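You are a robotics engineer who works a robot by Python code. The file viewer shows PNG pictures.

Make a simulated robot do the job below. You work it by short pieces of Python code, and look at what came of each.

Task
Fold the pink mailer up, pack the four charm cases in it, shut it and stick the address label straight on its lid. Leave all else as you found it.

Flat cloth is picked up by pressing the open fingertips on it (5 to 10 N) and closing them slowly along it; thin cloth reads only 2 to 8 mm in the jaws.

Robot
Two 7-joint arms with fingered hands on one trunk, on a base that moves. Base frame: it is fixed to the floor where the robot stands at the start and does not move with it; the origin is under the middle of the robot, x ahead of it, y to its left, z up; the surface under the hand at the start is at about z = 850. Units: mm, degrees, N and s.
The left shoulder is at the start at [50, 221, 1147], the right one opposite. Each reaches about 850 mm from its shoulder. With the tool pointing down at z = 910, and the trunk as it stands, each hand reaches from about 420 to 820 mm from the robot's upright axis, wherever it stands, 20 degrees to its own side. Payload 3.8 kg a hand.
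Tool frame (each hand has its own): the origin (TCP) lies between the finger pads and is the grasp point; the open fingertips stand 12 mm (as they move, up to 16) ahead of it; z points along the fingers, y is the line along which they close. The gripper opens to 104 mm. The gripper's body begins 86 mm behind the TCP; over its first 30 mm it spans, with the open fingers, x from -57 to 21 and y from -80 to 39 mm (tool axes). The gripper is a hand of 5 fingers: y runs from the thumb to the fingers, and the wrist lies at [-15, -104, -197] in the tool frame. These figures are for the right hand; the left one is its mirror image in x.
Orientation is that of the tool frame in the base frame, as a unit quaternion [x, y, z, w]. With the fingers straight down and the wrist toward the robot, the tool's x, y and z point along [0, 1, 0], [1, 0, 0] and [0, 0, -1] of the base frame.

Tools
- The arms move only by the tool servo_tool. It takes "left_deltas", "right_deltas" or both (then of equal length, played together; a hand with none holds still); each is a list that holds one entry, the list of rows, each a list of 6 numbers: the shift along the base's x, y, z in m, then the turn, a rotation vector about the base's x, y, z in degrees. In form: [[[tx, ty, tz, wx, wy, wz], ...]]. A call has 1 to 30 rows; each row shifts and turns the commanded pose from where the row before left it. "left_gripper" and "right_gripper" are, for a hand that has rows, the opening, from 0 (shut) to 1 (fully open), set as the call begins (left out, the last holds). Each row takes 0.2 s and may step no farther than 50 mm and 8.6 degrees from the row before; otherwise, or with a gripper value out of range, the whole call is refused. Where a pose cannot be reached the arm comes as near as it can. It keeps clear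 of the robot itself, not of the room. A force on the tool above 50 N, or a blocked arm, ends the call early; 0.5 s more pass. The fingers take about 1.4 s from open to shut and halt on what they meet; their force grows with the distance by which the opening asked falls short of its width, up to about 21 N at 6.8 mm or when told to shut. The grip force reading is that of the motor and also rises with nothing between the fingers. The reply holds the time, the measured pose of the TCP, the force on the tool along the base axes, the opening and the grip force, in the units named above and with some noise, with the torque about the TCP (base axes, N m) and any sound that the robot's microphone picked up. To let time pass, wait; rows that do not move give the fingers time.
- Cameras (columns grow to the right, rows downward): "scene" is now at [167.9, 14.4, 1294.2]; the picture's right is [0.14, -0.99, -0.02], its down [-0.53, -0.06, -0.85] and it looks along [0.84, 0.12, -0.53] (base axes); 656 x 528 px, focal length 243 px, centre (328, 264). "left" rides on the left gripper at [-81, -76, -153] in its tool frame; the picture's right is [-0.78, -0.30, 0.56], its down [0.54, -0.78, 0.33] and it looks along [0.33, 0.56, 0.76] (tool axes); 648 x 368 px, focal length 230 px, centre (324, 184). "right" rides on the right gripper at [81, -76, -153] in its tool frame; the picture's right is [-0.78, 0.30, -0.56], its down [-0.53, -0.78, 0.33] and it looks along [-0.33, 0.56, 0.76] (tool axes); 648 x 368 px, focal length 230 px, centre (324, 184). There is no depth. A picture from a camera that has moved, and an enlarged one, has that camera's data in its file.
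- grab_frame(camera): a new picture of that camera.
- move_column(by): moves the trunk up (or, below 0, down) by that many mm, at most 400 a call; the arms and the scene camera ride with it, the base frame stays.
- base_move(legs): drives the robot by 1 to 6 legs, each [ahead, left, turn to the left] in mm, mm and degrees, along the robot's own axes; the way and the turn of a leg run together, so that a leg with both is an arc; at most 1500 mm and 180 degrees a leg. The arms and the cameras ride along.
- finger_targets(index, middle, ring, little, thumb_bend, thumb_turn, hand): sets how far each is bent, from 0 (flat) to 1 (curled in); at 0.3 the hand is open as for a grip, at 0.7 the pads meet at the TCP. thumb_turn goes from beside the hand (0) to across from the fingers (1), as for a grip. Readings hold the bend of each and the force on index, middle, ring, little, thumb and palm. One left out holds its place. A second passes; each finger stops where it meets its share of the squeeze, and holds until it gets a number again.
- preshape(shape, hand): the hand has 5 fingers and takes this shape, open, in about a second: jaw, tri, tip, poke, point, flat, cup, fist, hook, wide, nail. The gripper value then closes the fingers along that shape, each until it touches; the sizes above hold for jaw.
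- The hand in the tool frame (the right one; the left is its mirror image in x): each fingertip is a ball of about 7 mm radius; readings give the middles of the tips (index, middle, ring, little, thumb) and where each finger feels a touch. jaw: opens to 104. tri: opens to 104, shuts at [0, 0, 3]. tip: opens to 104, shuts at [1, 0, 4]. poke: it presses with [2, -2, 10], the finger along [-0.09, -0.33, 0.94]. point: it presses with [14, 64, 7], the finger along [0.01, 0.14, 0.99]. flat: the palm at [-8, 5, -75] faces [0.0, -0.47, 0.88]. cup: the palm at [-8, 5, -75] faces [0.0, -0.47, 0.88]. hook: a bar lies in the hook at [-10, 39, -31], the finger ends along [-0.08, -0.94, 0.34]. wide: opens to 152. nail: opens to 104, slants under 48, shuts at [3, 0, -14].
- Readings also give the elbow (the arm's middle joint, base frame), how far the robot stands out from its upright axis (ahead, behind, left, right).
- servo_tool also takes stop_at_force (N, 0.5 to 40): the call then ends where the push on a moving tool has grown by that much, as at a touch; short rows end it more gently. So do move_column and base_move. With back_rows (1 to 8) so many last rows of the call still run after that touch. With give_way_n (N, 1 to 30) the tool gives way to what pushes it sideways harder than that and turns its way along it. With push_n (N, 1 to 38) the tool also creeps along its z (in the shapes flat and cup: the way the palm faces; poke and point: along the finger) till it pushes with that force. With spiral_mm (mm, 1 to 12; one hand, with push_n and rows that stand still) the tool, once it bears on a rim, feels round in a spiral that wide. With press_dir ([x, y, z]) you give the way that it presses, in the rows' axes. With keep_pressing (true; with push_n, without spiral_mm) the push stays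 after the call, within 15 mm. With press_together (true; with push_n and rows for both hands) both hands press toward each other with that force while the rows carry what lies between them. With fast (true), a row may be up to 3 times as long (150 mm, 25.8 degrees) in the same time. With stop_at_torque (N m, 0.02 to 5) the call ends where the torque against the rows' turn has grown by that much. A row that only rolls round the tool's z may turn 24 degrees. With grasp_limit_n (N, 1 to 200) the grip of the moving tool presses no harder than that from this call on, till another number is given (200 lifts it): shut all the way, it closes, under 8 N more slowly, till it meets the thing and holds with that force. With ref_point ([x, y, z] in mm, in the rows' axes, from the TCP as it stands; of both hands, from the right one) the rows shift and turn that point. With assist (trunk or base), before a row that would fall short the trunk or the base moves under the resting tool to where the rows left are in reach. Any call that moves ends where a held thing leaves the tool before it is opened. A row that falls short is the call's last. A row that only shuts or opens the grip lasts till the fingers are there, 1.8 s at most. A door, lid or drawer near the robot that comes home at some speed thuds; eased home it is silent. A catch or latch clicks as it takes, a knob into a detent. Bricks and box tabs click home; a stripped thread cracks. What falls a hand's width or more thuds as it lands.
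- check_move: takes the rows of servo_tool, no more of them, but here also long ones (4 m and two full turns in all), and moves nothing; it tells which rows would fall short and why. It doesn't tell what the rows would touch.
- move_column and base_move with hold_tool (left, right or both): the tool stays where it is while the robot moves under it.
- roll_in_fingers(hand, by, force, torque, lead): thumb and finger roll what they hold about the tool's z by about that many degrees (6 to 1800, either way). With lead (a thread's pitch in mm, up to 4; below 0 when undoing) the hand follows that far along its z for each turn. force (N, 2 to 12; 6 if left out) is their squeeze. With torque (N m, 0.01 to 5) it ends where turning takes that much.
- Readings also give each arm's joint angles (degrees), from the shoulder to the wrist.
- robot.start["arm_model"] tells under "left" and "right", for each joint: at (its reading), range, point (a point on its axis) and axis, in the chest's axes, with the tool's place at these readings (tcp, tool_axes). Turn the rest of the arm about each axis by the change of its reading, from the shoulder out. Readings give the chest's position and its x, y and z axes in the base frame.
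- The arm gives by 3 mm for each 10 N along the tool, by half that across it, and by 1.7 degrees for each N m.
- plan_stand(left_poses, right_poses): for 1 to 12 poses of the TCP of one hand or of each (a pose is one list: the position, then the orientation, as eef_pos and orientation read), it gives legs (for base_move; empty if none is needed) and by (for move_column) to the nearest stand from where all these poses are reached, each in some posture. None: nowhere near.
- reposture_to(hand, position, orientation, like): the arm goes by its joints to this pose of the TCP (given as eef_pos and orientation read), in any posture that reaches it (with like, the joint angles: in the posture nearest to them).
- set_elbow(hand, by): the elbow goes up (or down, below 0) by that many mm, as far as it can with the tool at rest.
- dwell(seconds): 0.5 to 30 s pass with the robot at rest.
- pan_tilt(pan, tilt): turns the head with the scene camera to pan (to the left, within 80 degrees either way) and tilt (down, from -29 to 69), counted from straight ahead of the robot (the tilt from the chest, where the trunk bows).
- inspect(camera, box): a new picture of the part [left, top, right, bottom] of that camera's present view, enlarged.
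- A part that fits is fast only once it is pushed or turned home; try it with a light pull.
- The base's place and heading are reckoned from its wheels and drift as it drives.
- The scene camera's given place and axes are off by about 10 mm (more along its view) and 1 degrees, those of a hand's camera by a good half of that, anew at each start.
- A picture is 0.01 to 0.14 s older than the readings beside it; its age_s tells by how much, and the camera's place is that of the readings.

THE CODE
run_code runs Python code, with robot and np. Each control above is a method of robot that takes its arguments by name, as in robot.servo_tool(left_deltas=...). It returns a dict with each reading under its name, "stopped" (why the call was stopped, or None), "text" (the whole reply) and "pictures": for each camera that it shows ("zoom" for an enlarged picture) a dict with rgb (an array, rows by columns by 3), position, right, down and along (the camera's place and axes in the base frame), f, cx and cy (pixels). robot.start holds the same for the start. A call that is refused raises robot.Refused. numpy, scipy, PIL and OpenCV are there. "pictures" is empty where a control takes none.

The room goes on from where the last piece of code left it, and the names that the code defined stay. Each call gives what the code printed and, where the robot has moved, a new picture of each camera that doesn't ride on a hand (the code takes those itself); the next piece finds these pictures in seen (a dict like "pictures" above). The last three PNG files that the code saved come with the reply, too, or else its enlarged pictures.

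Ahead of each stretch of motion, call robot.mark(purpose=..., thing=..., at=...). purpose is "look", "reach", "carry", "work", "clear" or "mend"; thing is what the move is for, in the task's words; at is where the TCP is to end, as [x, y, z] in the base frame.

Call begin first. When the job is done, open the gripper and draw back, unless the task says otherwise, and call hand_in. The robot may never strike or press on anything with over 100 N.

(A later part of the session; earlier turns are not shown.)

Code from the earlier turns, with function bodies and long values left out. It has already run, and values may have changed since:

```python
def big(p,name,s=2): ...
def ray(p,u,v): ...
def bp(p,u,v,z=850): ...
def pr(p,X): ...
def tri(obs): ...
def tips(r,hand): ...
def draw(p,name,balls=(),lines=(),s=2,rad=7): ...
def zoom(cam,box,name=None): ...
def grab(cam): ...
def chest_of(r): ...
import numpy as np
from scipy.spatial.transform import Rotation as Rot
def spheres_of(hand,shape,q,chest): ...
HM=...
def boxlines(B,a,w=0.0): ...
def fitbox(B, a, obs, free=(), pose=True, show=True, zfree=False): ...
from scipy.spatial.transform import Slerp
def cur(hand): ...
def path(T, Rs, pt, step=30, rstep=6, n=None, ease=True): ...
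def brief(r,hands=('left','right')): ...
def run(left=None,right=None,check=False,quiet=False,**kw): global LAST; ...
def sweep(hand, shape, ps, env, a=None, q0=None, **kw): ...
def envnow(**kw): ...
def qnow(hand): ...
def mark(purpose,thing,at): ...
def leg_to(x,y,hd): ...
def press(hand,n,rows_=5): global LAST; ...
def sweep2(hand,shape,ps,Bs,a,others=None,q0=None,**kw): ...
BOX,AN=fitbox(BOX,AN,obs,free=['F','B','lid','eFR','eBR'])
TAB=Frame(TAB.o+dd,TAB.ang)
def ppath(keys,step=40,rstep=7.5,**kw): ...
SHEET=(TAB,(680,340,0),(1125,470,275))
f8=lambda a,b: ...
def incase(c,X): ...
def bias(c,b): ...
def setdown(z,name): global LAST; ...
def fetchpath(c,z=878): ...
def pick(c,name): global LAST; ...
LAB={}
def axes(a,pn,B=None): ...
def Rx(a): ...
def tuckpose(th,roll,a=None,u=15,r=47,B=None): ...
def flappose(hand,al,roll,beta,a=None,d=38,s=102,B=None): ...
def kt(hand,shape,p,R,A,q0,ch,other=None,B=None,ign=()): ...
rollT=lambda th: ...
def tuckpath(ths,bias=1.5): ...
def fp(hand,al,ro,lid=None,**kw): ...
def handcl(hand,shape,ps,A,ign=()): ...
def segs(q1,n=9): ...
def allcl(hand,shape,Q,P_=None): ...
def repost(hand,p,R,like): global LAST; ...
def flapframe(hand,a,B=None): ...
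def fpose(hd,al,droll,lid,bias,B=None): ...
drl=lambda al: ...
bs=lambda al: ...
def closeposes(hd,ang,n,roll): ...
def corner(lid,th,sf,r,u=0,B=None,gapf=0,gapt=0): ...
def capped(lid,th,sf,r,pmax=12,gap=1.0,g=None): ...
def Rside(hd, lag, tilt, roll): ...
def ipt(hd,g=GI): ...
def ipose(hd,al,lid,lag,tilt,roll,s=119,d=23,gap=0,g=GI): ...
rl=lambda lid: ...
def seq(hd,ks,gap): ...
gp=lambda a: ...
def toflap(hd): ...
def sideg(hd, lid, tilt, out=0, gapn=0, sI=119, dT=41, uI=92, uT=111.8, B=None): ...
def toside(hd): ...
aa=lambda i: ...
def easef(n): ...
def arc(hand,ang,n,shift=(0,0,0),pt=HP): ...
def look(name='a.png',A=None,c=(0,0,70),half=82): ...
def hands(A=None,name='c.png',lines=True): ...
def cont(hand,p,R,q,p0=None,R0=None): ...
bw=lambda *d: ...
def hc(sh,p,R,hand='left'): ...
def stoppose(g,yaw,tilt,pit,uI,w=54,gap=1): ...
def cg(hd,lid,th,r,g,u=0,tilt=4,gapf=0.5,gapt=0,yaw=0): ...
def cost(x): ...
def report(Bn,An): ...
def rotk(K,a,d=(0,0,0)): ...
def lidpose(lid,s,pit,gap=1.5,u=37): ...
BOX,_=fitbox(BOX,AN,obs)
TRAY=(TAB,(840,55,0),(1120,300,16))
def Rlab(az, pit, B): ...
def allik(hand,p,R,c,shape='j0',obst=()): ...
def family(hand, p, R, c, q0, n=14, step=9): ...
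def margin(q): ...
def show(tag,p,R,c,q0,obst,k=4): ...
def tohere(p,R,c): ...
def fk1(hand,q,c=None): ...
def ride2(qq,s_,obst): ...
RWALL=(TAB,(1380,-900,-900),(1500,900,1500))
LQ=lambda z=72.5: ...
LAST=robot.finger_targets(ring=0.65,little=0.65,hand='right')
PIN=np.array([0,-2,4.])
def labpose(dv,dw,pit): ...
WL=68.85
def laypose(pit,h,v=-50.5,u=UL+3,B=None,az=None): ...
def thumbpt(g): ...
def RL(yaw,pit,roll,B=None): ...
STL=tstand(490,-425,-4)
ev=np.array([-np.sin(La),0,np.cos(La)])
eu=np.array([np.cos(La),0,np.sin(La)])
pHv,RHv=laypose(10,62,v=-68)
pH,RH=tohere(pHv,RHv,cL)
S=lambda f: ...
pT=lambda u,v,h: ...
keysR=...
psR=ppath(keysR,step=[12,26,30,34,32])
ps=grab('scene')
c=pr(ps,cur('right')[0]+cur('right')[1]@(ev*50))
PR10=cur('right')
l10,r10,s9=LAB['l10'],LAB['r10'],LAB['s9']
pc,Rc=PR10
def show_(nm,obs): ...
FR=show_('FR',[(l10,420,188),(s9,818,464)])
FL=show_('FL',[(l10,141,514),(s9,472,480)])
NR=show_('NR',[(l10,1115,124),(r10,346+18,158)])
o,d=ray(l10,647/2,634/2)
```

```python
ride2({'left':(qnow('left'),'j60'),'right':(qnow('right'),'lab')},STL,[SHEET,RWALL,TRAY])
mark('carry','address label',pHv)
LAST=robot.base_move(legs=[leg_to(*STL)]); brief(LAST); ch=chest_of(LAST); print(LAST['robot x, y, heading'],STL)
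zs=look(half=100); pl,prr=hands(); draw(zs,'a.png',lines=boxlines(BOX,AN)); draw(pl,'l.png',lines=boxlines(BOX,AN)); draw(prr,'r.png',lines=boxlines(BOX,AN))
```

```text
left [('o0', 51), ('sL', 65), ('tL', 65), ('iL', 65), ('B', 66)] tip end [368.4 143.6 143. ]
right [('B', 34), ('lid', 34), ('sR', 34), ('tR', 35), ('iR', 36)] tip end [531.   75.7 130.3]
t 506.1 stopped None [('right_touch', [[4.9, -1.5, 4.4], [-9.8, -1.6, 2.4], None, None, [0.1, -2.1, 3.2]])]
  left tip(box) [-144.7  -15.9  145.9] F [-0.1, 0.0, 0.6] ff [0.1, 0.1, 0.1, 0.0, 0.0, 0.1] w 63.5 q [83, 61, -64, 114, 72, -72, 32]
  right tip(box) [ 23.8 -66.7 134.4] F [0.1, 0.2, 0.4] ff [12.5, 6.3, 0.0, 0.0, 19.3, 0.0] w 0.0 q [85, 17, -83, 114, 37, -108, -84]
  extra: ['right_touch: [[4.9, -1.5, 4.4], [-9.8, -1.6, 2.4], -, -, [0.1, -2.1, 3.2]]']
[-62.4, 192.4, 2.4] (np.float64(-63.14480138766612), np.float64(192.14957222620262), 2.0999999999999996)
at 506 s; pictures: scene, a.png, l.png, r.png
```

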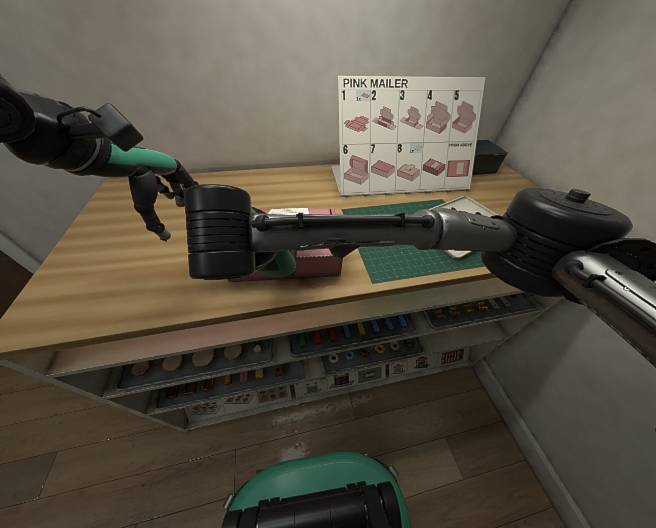

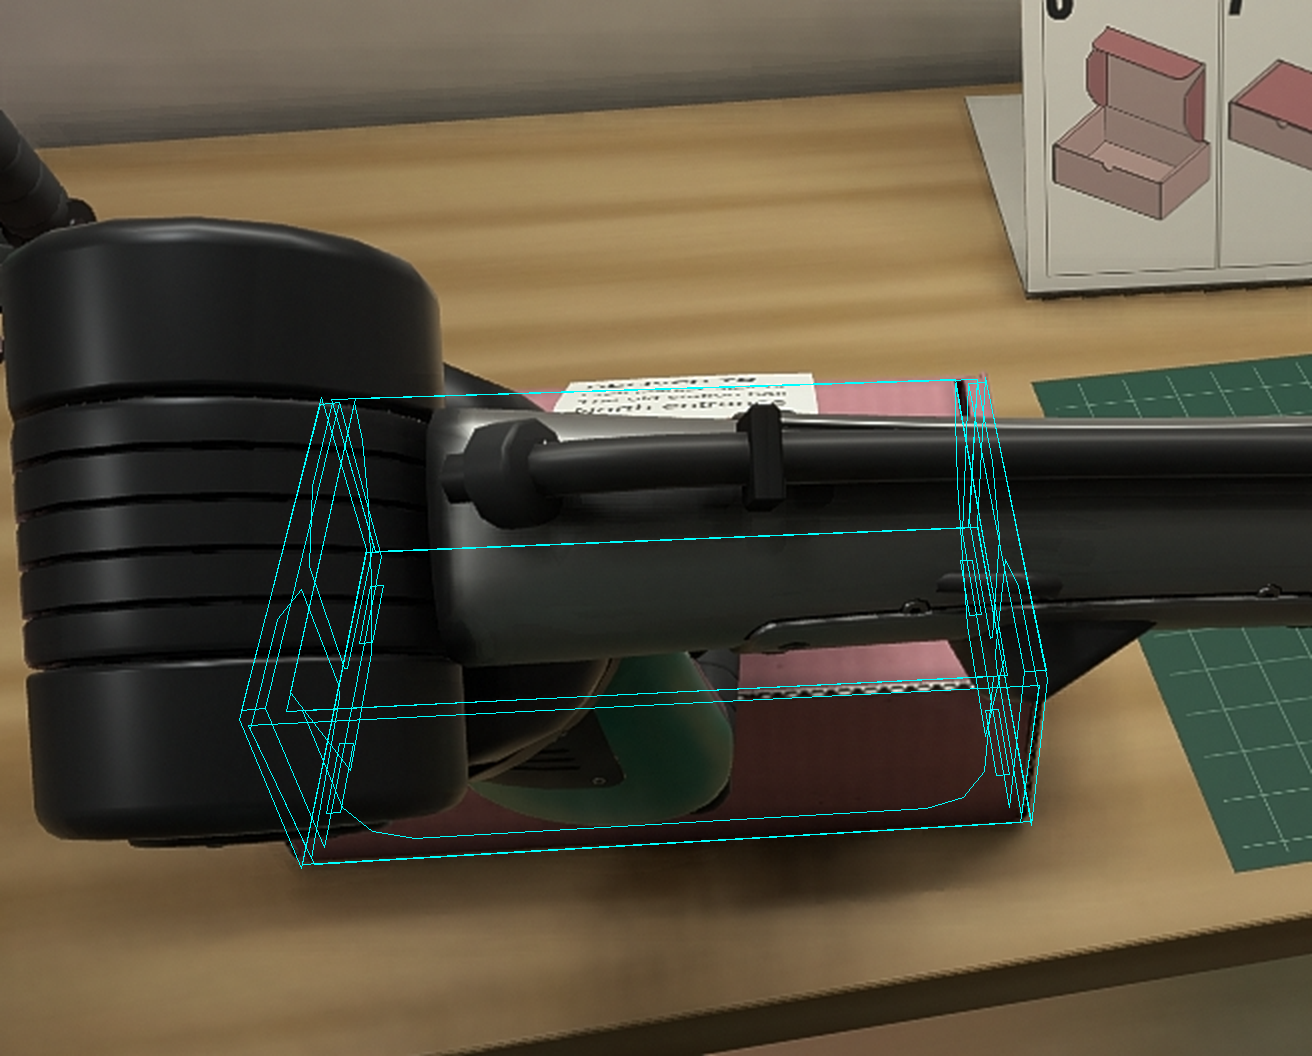

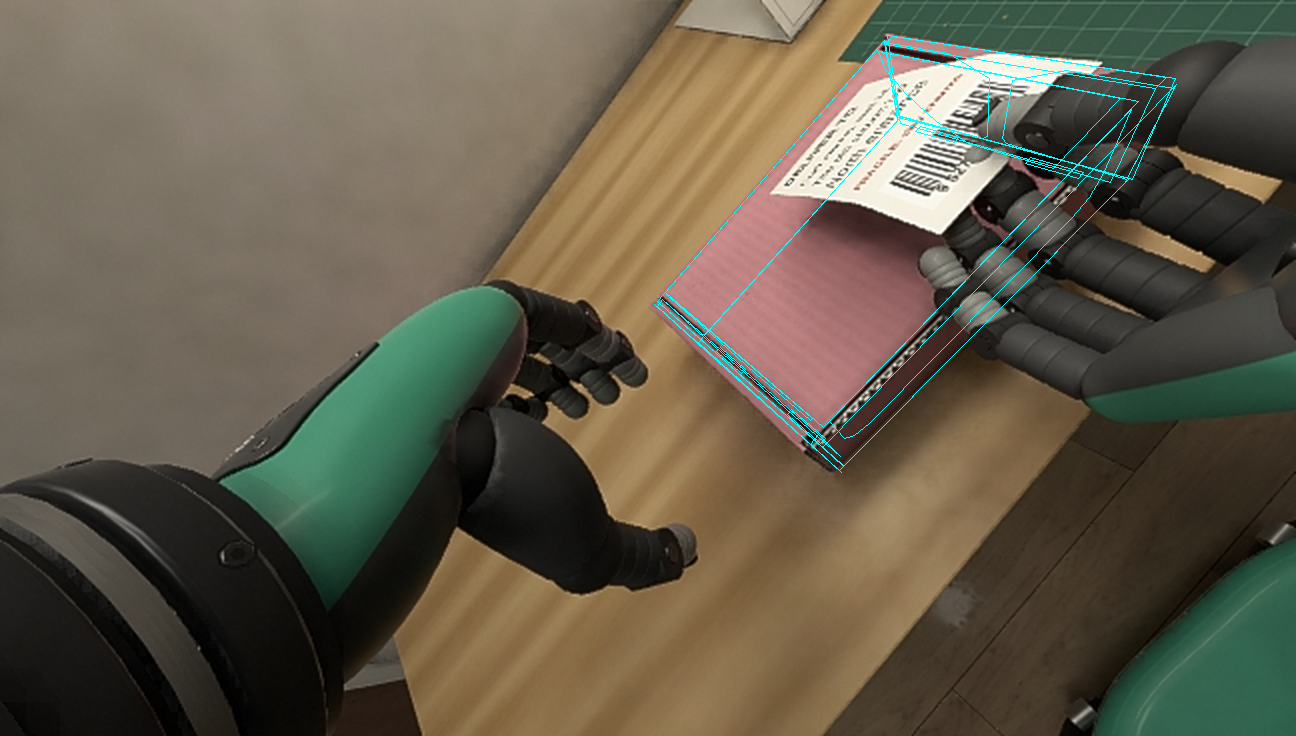

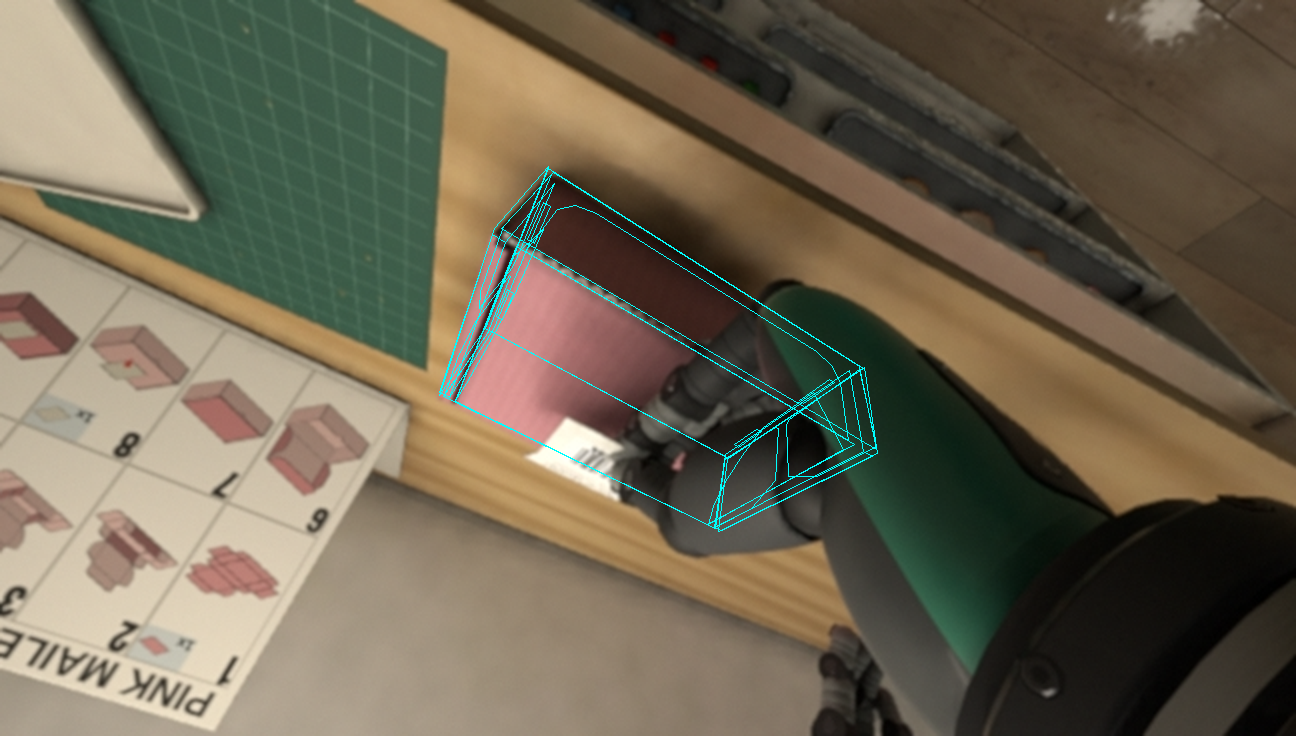

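```python
zl=zoom('left',[290,0,720-70,245]); big(zl,'l.png'); zr=zoom('right',[170,70,470,250]); big(zr,'r.png'); zs=look('a.png',half=70); big(zs,'a.png'); PR11=cur('right')
```

```text
Traceback (most recent call last):
  File "code269", line 2, in <module>
    zl=zoom('left',[290,0,720-70,245]); big(zl,'l.png'); zr=zoom('right',[170,70,470,250]); big(zr,'r.png'); zs=look('a.png',half=70); big(zs,'a.png'); PR11=cur('right')
  File "code9", line 2, in zoom
    p=robot.inspect(camera=cam,box=[int(round(b)) for b in box])['pictures']['zoom']; p['cam']=cam; p=cor(p)
      ~~~~~~~~~~~~~^^^^^^^^^^^^^^^^^^^^^^^^^^^^^^^^^^^^^^^^^^^^^
Refused: 650 is not a number from 0 to 648
at 506 s; pictures: none, as the robot has not moved
```

```python
zl=zoom('left',[220,5,640,245]); big(zl,'l.png'); zr=zoom('right',[170,70,470,250]); big(zr,'r.png'); zs=look('a.png',half=70); big(zs,'a.png'); PR11=cur('right')
```

```text
at 506 s; pictures: l.png, r.png, a.png
```

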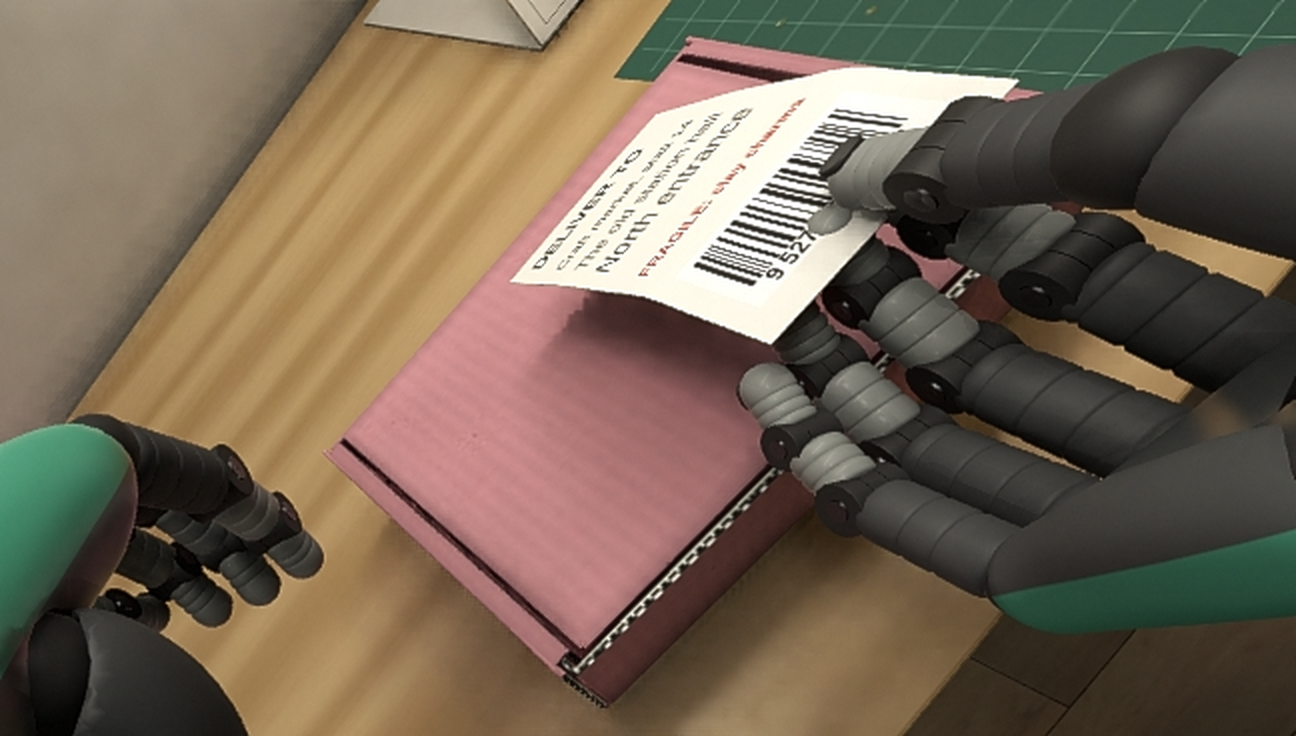

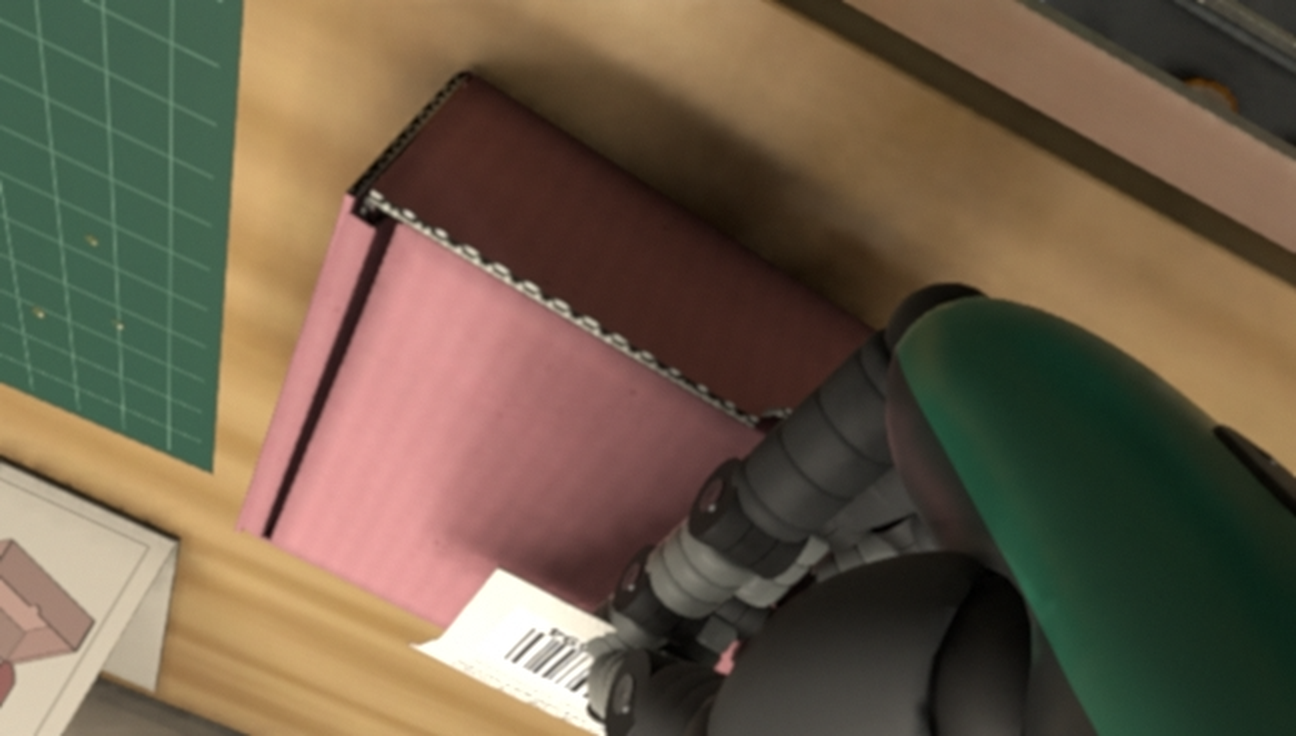

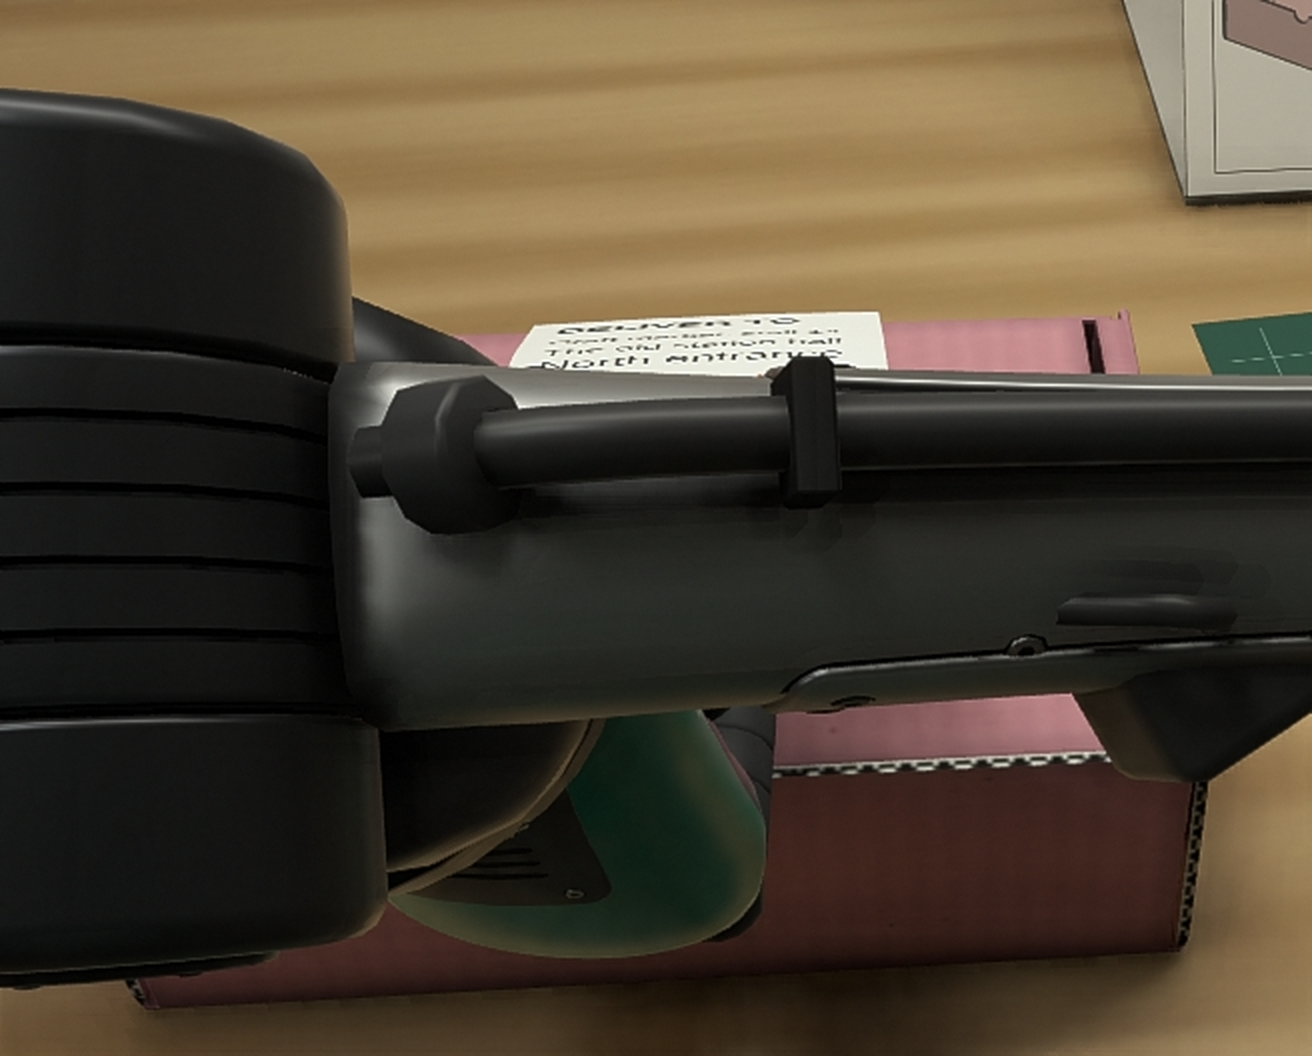

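```python
ol=[(zl,688,38,'sR',185,75.5,0),(zl,325,452,'sL',-185,75.5,0),(zl,561,669,'sL',-185,-75.5,0),(zl,606,707,'sL',-116,-75.5,0),(zl,574,671,'F',-112.5,-143,0),(zl,346,437,'lid',-104.5,142,-.85),(zl,584,648,'lid',-104.5,287.5,-.85),(zl,677,61,'lid',104.5,142,-.85)]
orr=[(zr,350,192,'sR',185,-75.5,0),(zr,467,74,'sR',116,-75.5,0),(zr,241,531,'sR',185,75.5,0),(zr,369,198,'F',112.5,-143,0),(zr,270,540,'lid',104.5,142,-.85)]
os_=[(zs,146,1005,'sL',-116,-75.5,0),(zs,1182,946,'sR',116,-75.5,0),(zs,1126,313,'sR',185,75.5,0),(zs,1083,319,'lid',104.5,142,-.85)]
for o_ in (ol,orr,os_,ol+orr+os_): Bn,An=fitbox(BOX,AN,o_); print('   ',BOX.l(Bn.o),Bn.ang-BOX.ang)
Bl,_=fitbox(BOX,AN,ol,show=False); BOX=Bn
def tr(nm,obs):
    X,e=tri([(p,x/2,y/2) for p,x,y in obs]); print(nm,BOX.l(X),np.round(e,1)); return BOX.l(X)
FR=tr('FR',[(zl,655,115),(zs,878,311)]); FL=tr('FL',[(zl,510,281),(zs,535,326)]); NR=tr('NR',[(zl,1019,78),(zr,498+5,569)]); tr('FR',[(zl,655,115),(zr,411+5,645)])
NL=BOX.l(bp(zl,771/2,344/2,BOX.w(NR)[2])); print('NL',NL)
print('yaw far edge',np.degrees(np.arctan2(*(FR-FL)[[1,0]])),'near edge',np.degrees(np.arctan2(*(NR-NL)[[1,0]])),'right side',-np.degrees(np.arctan2(*(FR-NR)[:2])),'left side',-np.degrees(np.arctan2(*(FL-NL)[:2])))
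pc,Rc=cur('right'); print('pinch',BOX.l(pc+Rc@PIN),'ev',BOX.R.T@(Rc@ev),'eu',BOX.R.T@(Rc@eu))
```

```text
box [508.7 235.2 850.9] -0.55 {} res [1.8 2.  1.8 0.8 0.4 3.1 3.6 2.6]
    [-2.2  1.4  0. ] -1.0409805836275319
box [511.2 234.7 850.9] 0.3 {} res [1.5 1.6 0.7 0.1 1.5]
    [-1.7  4.  -0. ] -0.19104214976138367
box [510.4 233.9 850.9] -0.11 {} res [0.3 1.4 0.1 1.4]
    [-0.9  3.1 -0. ] -0.6029529163153119
box [510.  234.5 850.9] -0.05 {} res [1.4 2.1 1.8 1.3 1.5 3.4 4.2 4.3 1.7 2.9 1.9 1.6 0.3 0.9 1.5 0.7 1.5]
    [-1.5  2.7  0. ] -0.5370248205395702
FR [ 52.9  29.7 103.7] [0.1 0.1]
FL [-22.8  29.3 102.7] [0.3 0.3]
NR [ 53.  -77.7 140.5] [0.4 0.4]
FR [ 50.9  27.4 105.9] [0.2 0.2]
NL [-24.2 -79.3 140.5]
yaw far edge 0.3304769181926 near edge 1.245479993827141 right side 0.05843533987611125 left side -0.7698760751356505
pinch [ 20.6 -68.2 139.1] ev [-0.   1.  -0.2] eu [ 1.  0. -0.]
at 506 s; pictures: none, as the robot has not moved
```

```python
ch=chest_of(LAST); pc,Rc=cur('right'); pit0=-np.degrees(np.arcsin((BOX.R.T@(Rc@ev))[2])); print('pitch now',pit0); RC0=Rc.copy()
def lay(pit,h,v,u=25):
    R=Rot.from_rotvec(np.radians(pit0-pit)*BOX.R[:,0]).as_matrix()@RC0; return BOX.w((u,v,WL+h))-R@PIN,R
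m=(HM['j0'][:,0]<-19)&(HM['j0'][:,2]>-70); HM['pl']=np.where(m[:,None],HM['j10'],HM['j0'])
keysR=[(pc,Rc),lay(12,55,-42,24.5),lay(13.5,44,-38.5),lay(14.5,39,-39),lay(17,33,-41.5),lay(19.5,28.5,-43.5)]
psR=ppath(keysR,step=[9,6,3.5,3.5,3],rstep=2); print(len(psR),handcl('right','pl',psR,AN))
RT=RL(40,15,20)
psL=ppath([cur('left'),(pT(-70,25,48),Slerp([0,1],Rot.from_matrix([cur('left')[1],RT]))(0.7).as_matrix()),(pT(5,45,26),RT)],step=18,rstep=5,n=len(psR))
qsR=sweep('right','pl',psR,envnow(),AN); qsL=sweep2('left','j60',psL,[BOX],AN,others=[spheres_of('right','lab',q,ch) for q in qsR],obst=[SHEET])
run(psL,psR,check=True)
```

```text
pitch now 10.057565535631143
12 [('F', (3.8, 11)), ('lid', (9.2, 11)), ('tuck', (9.2, 11)), ('fR', (69.3, 11)), ('base', (71.2, 11))]
right sweep 12 [('-ikerr', (-0.0, 11)), ('F', (3.8, 11)), ('lid', (9.2, 11)), ('tuck', (9.2, 11)), ('fR', (69.3, 11)), ('base', (71.2, 11))] q end [82, 17, -81, 106, 43, -102, -90]
left 12 [('-ikerr', (-0.0, 11)), ('lid', (26.0, 11)), ('other', (33.4, 9)), ('B', (37.2, 11)), ('tL', (56.5, 5))] [73, 21, -50, 68, 83, -57, -9]
rows 12 max step {'left': (np.float64(24.4), np.float64(3.4)), 'right': (np.float64(8.8), np.float64(1.4))}
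['every row is in reach']
at 506 s; pictures: scene
```

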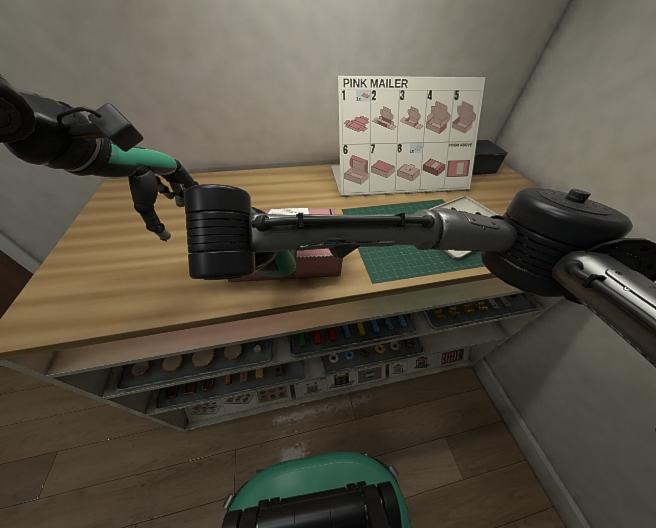

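```python
mark('carry','address label',psR[-1][0])
run(psL,psR)
LT=lambda u=19.5,v=-1,w=WL: [BOX.w([(u-38.2,v-57.3,w),(u+38.2,v-57.3,w),(u+38.2,v+57.3,w),(u-38.2,v+57.3,w),(u-38.2,v-57.3,w)])]
pl=grab('left'); prr=grab('right'); draw(pl,'l.png',lines=LT()+boxlines(BOX,AN)[3:4]); draw(prr,'r.png',lines=LT()+boxlines(BOX,AN)[3:4])
ps=grab('scene'); c=pr(ps,BOX.w((19,30,69))); zs=zoom('scene',[c[0]-60,c[1]-48,c[0]+60,c[1]+48]); draw(zs,'a.png',lines=LT()+boxlines(BOX,AN)[3:4])
pc,Rc=cur('right'); print(BOX.l(pc+Rc@PIN),BOX.R.T@(Rc@ev),BOX.R.T@(Rc@eu))
```

```text
t 509.0 stopped None [('right_touch', [[5.5, -1.7, 4.4], [-10.3, -1.1, 2.6], [-31.1, 39.8, -20.7], None, [-0.4, -2.0, 2.6]])]
  left tip(box) [ 60.5 100.4 127.4] F [-0.4, 0.4, -1.2] ff [0.0, 0.0, 0.1, 0.0, 0.0, 0.1] w 63.5 q [77, 24, -60, 68, 90, -52, -8]
  right tip(box) [ 34.8 -43.4  95.8] F [2.1, -3.2, 10.0] ff [12.3, 11.0, 7.1, 0.0, 20.1, 0.1] w 0.0 q [82, 17, -81, 105, 43, -102, -90]
  extra: ['right_touch: [[5.5, -1.7, 4.4], [-10.3, -1.1, 2.6], [-31.1, 39.8, -20.7], -, [-0.4, -2.0, 2.6]]', "left joints allow a turn about the tool's z of: [40.0, -120.0]", "right joints allow a turn about the tool's z of: [210.0, -120.0]"]
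[ 29.4 -41.6 100.4] [-0.   0.9 -0.3] [ 1.  0. -0.]
at 509 s; pictures: scene, l.png, r.png, a.png
```

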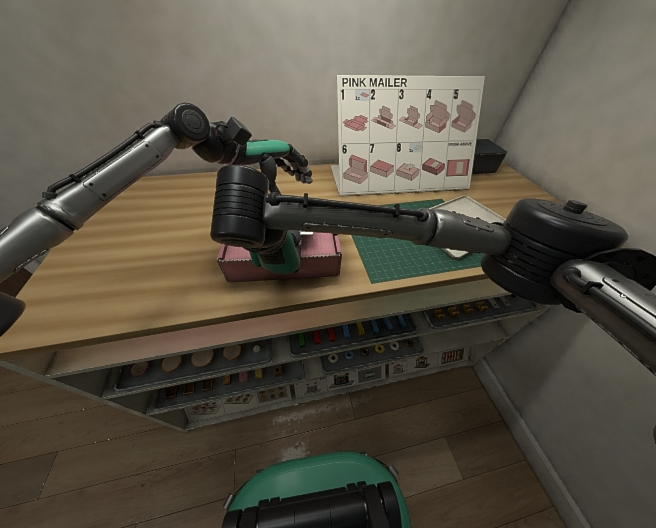

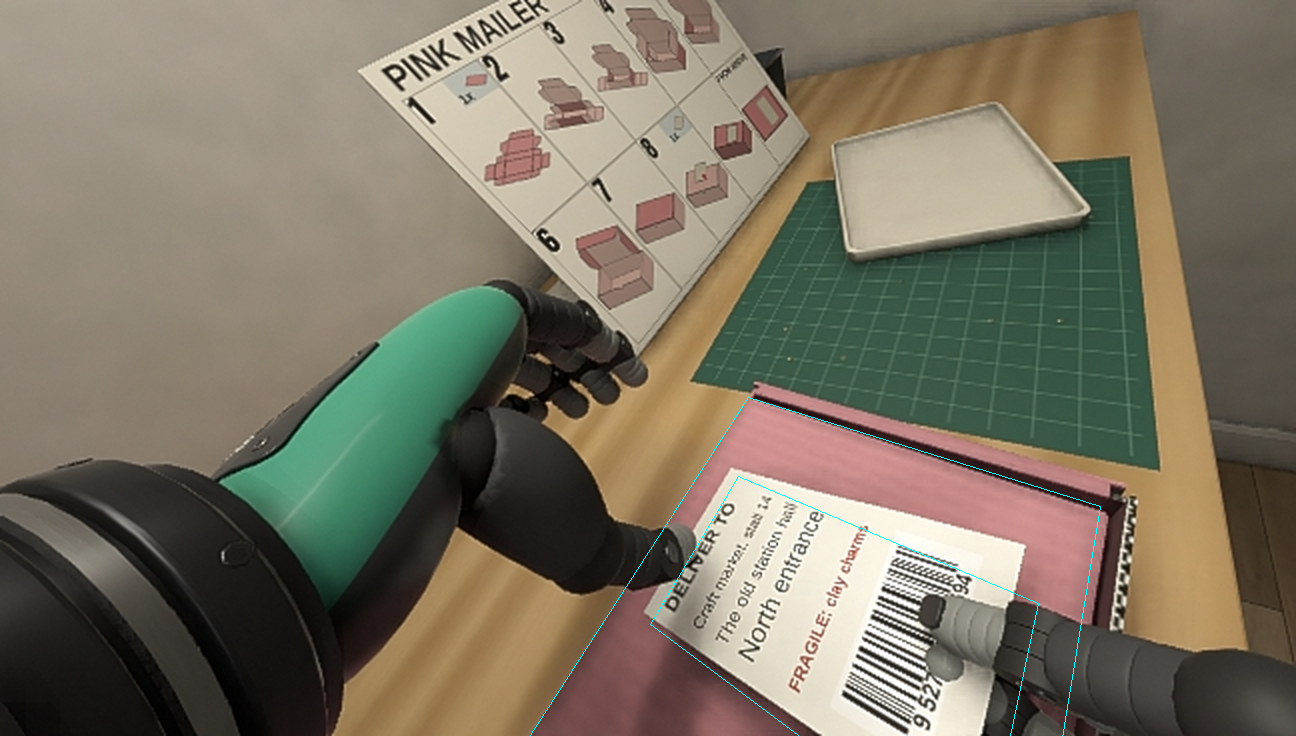

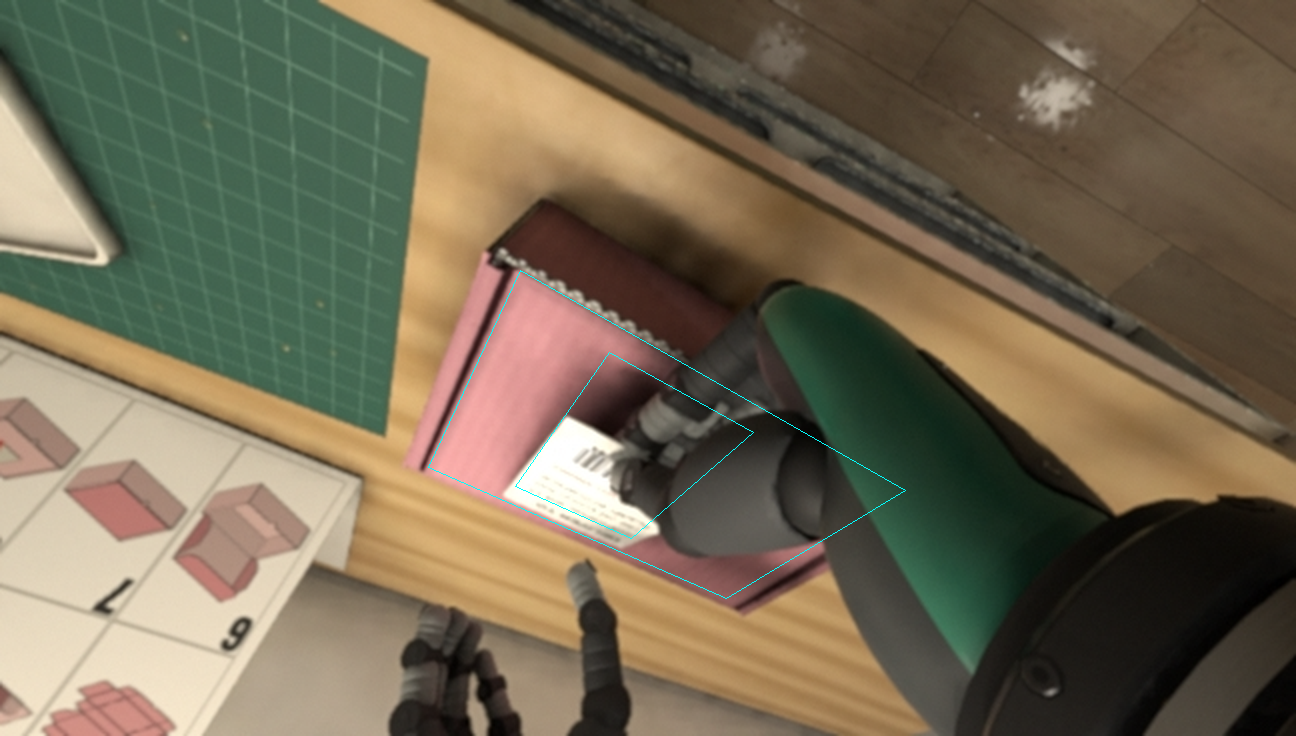

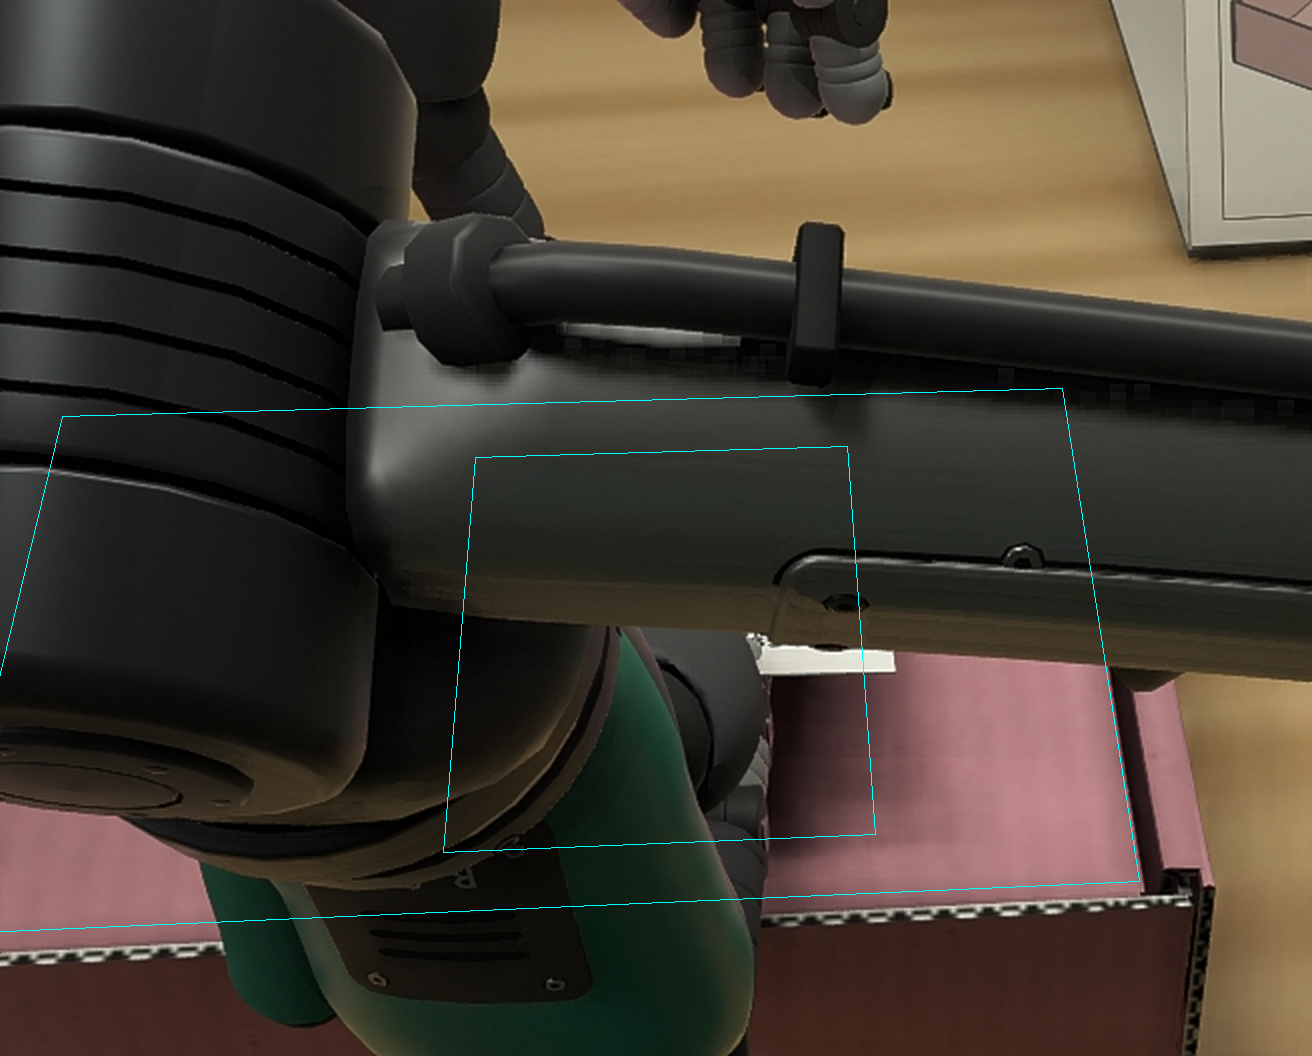

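```python
zl=zoom('left',[250,180,580,368]); big(zl,'l.png'); zr=zoom('right',[170,110,530,315]); big(zr,'r.png')
```

```text
at 509 s; pictures: l.png, r.png
```

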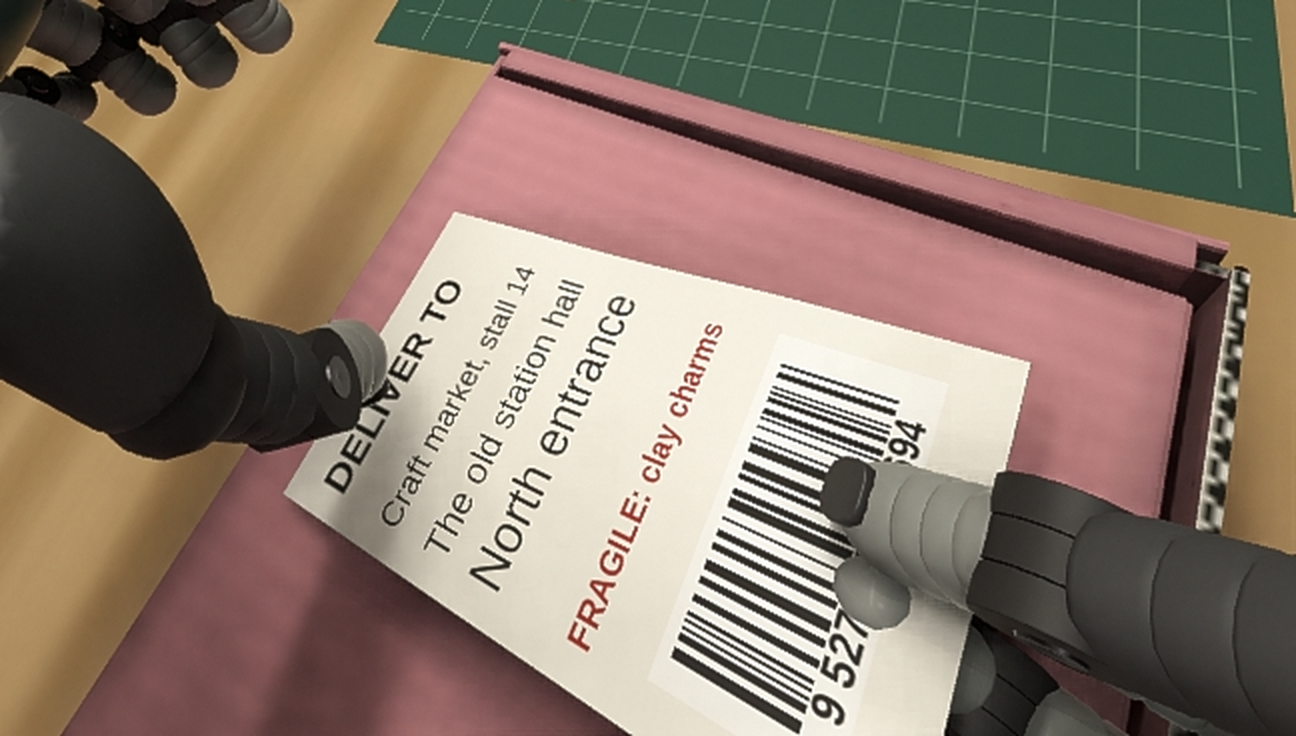

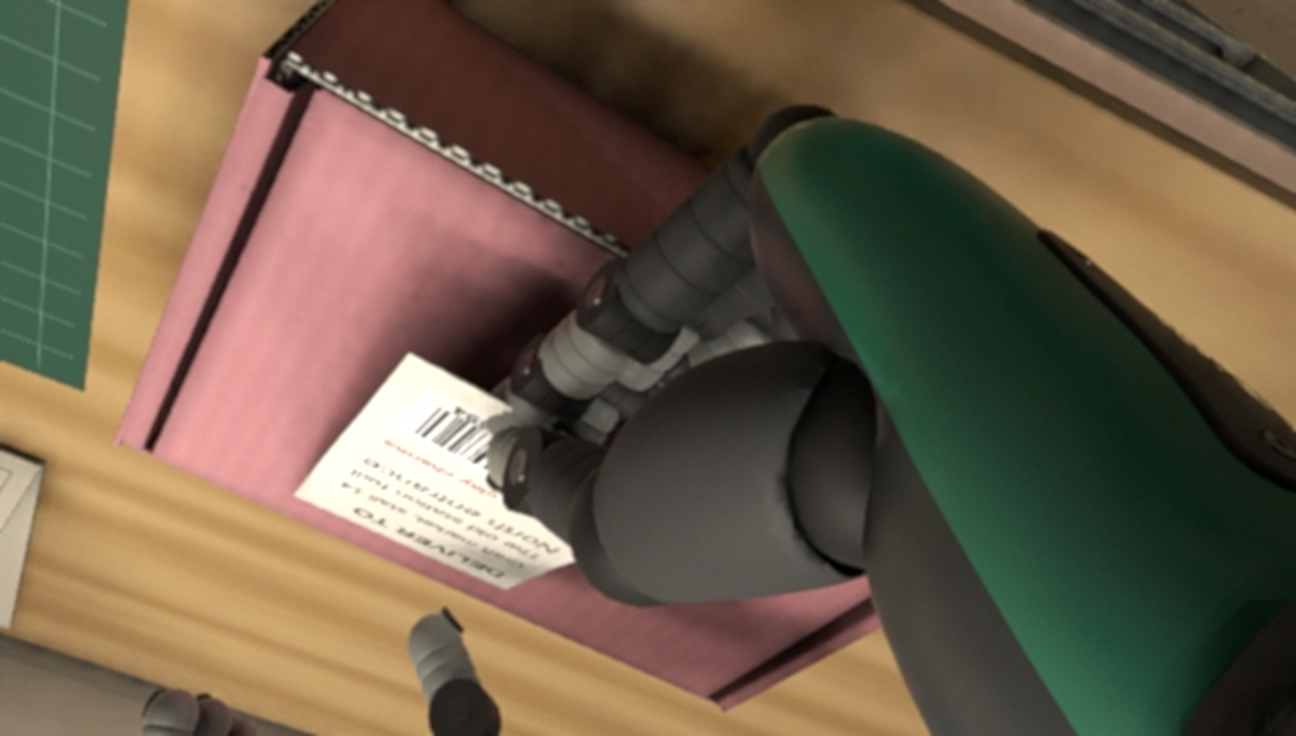

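```python
def onlid(p,x,y,w=WL): return BOX.l(bp(p,x/2,y/2,850.9+w))
def ang(a,b): return round(float(np.degrees(np.arctan2(b[1]-a[1],b[0]-a[0]))),2)
for nm,p,FRp,FLp,bR,bL,fR in (('L',zl,(453,211),(284,493),(494,73),(63,734),(1190,300)),('R',zr,(294,494),(505,589),(153,452),(711,700),(316,90))):
    a,b,c1,c2=onlid(p,*FLp),onlid(p,*FRp),onlid(p,*bL),onlid(p,*bR); c3=onlid(p,*fR,w=WL-2.5)
    print(nm,'label',a,b,ang(a,b),round(np.linalg.norm(a-b),1),'| lid back',c1,c2,ang(c1,c2),'| right edge',c3,ang(c3,c2)-90)
FR=tr('FR',[(zl,453,211),(zr,294,494)]); FL=tr('FL',[(zl,284,493),(zr,505,589)]); NR=tr('NR',[(zl,1031,363),(zr,409,353)]); c2=tr('lid BR',[(zl,494,73),(zr,153,452)]); print(ang(FL,FR),ang(NR,FR)-90)
```

```text
L label [-16.5  61.8  68.8] [60.4 62.6 68.8] 0.61 76.9 | lid back [-75.8  75.2  68.8] [104.8  74.1  68.8] -0.36 | right edge [102.1 -71.5  66.3] -1.0600000000000023
R label [-18.8  70.5  68.8] [60.7 69.7 68.8] -0.57 79.6 | lid back [-116.7   82.5   68.8] [105.7  80.1  68.8] -0.63 | right edge [106.4 -69.3  66.3] 0.25
FR [60.3 61.8 72.6] [1.6 1.6]
FL [-15.7  59.9  74.7] [1.4 1.4]
NR [ 61.3 -48.4 101.8] [2. 2.]
lid BR [104.3  73.4  71.8] [1.3 1.3]
1.48 0.5400000000000063
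at 509 s; pictures: none, as the robot has not moved
```

```python
print(BOX.l(tips(LAST,'left')[4]), LAST['left_fingertips'][4])
```

```text
[  7.8  46.1 105. ] [0.2, -39.7, 3.2]
at 509 s; pictures: none, as the robot has not moved
```

```python
pc,Rc=cur('left'); T0=BOX.l(tips(LAST,'left')[4]); TP=np.array(LAST['left_fingertips'][4])
psL=path([BOX.w(T0),BOX.w((19,49.5,90)),BOX.w((21.5,50,79.5))],[Rc]*3,TP,step=[8,4.5])
mark('work','address label',psL[-1][0])
run(psL,None); press('left',5,4); print(BOX.l(tips(LAST,'left')[4]))
zl=zoom('left',[250,180,580,368]); big(zl,'l.png'); zr=zoom('right',[170,110,530,315]); big(zr,'r.png')
```

```text
t 511.0 stopped None [('left_touch', [None, None, None, None, [5.1, -43.5, 10.9]]), ('right_touch', [[6.1, -2.4, 3.9], [-9.9, -2.2, 2.3], [-32.0, 39.5, -21.8], None, [0.3, -2.4, 3.7]])]
  left tip(box) [ 74.3 104.8 103.4] F [0.4, 0.6, 4.7] ff [0.1, 0.0, 0.0, 0.0, 3.7, 0.0] w 63.2 q [76, 21, -60, 65, 89, -50, -10]
  right tip(box) [ 34.6 -43.5  95.8] F [2.2, -3.6, 8.5] ff [12.4, 11.0, 7.3, 0.0, 19.6, 0.0] w 0.0 q [82, 17, -81, 105, 43, -102, -90]
  extra: ['left_touch: [-, -, -, -, [5.1, -43.5, 10.9]]', 'right_touch: [[6.1, -2.4, 3.9], [-9.9, -2.2, 2.3], [-32.0, 39.5, -21.8], -, [0.3, -2.4, 3.7]]', "left joints allow a turn about the tool's z of: [40.0, -110.0]"]
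t 512.0 stopped None [('left_touch', [None, None, None, None, [4.9, -43.0, 11.0]]), ('right_touch', [[4.6, -1.9, 3.8], [-10.7, -2.2, 3.4], [-31.8, 40.6, -20.9], None, [-0.1, -2.1, 3.2]])]
  left tip(box) [ 74.8 104.5 103.4] F [-0.6, -0.3, 4.9] ff [0.0, 0.0, 0.0, 0.0, 5.1, 0.0] w 63.3 q [76, 21, -60, 65, 89, -50, -10]
  extra: ['left_mean force: [-0.21, 0.23, 4.37]', 'left_still pressing with: 5', 'left_touch: [-, -, -, -, [4.9, -43.0, 11.0]]', 'right_mean force: [2.63, -2.63, 8.66]', 'right_touch: [[4.6, -1.9, 3.8], [-10.7, -2.2, 3.4], [-31.8, 40.6, -20.9], -, [-0.1, -2.1, 3.2]]', "left joints allow a turn about the tool's z of: [40.0, -110.0]"]
[22.1 50.4 81.6]
at 512 s; pictures: scene, l.png, r.png
```

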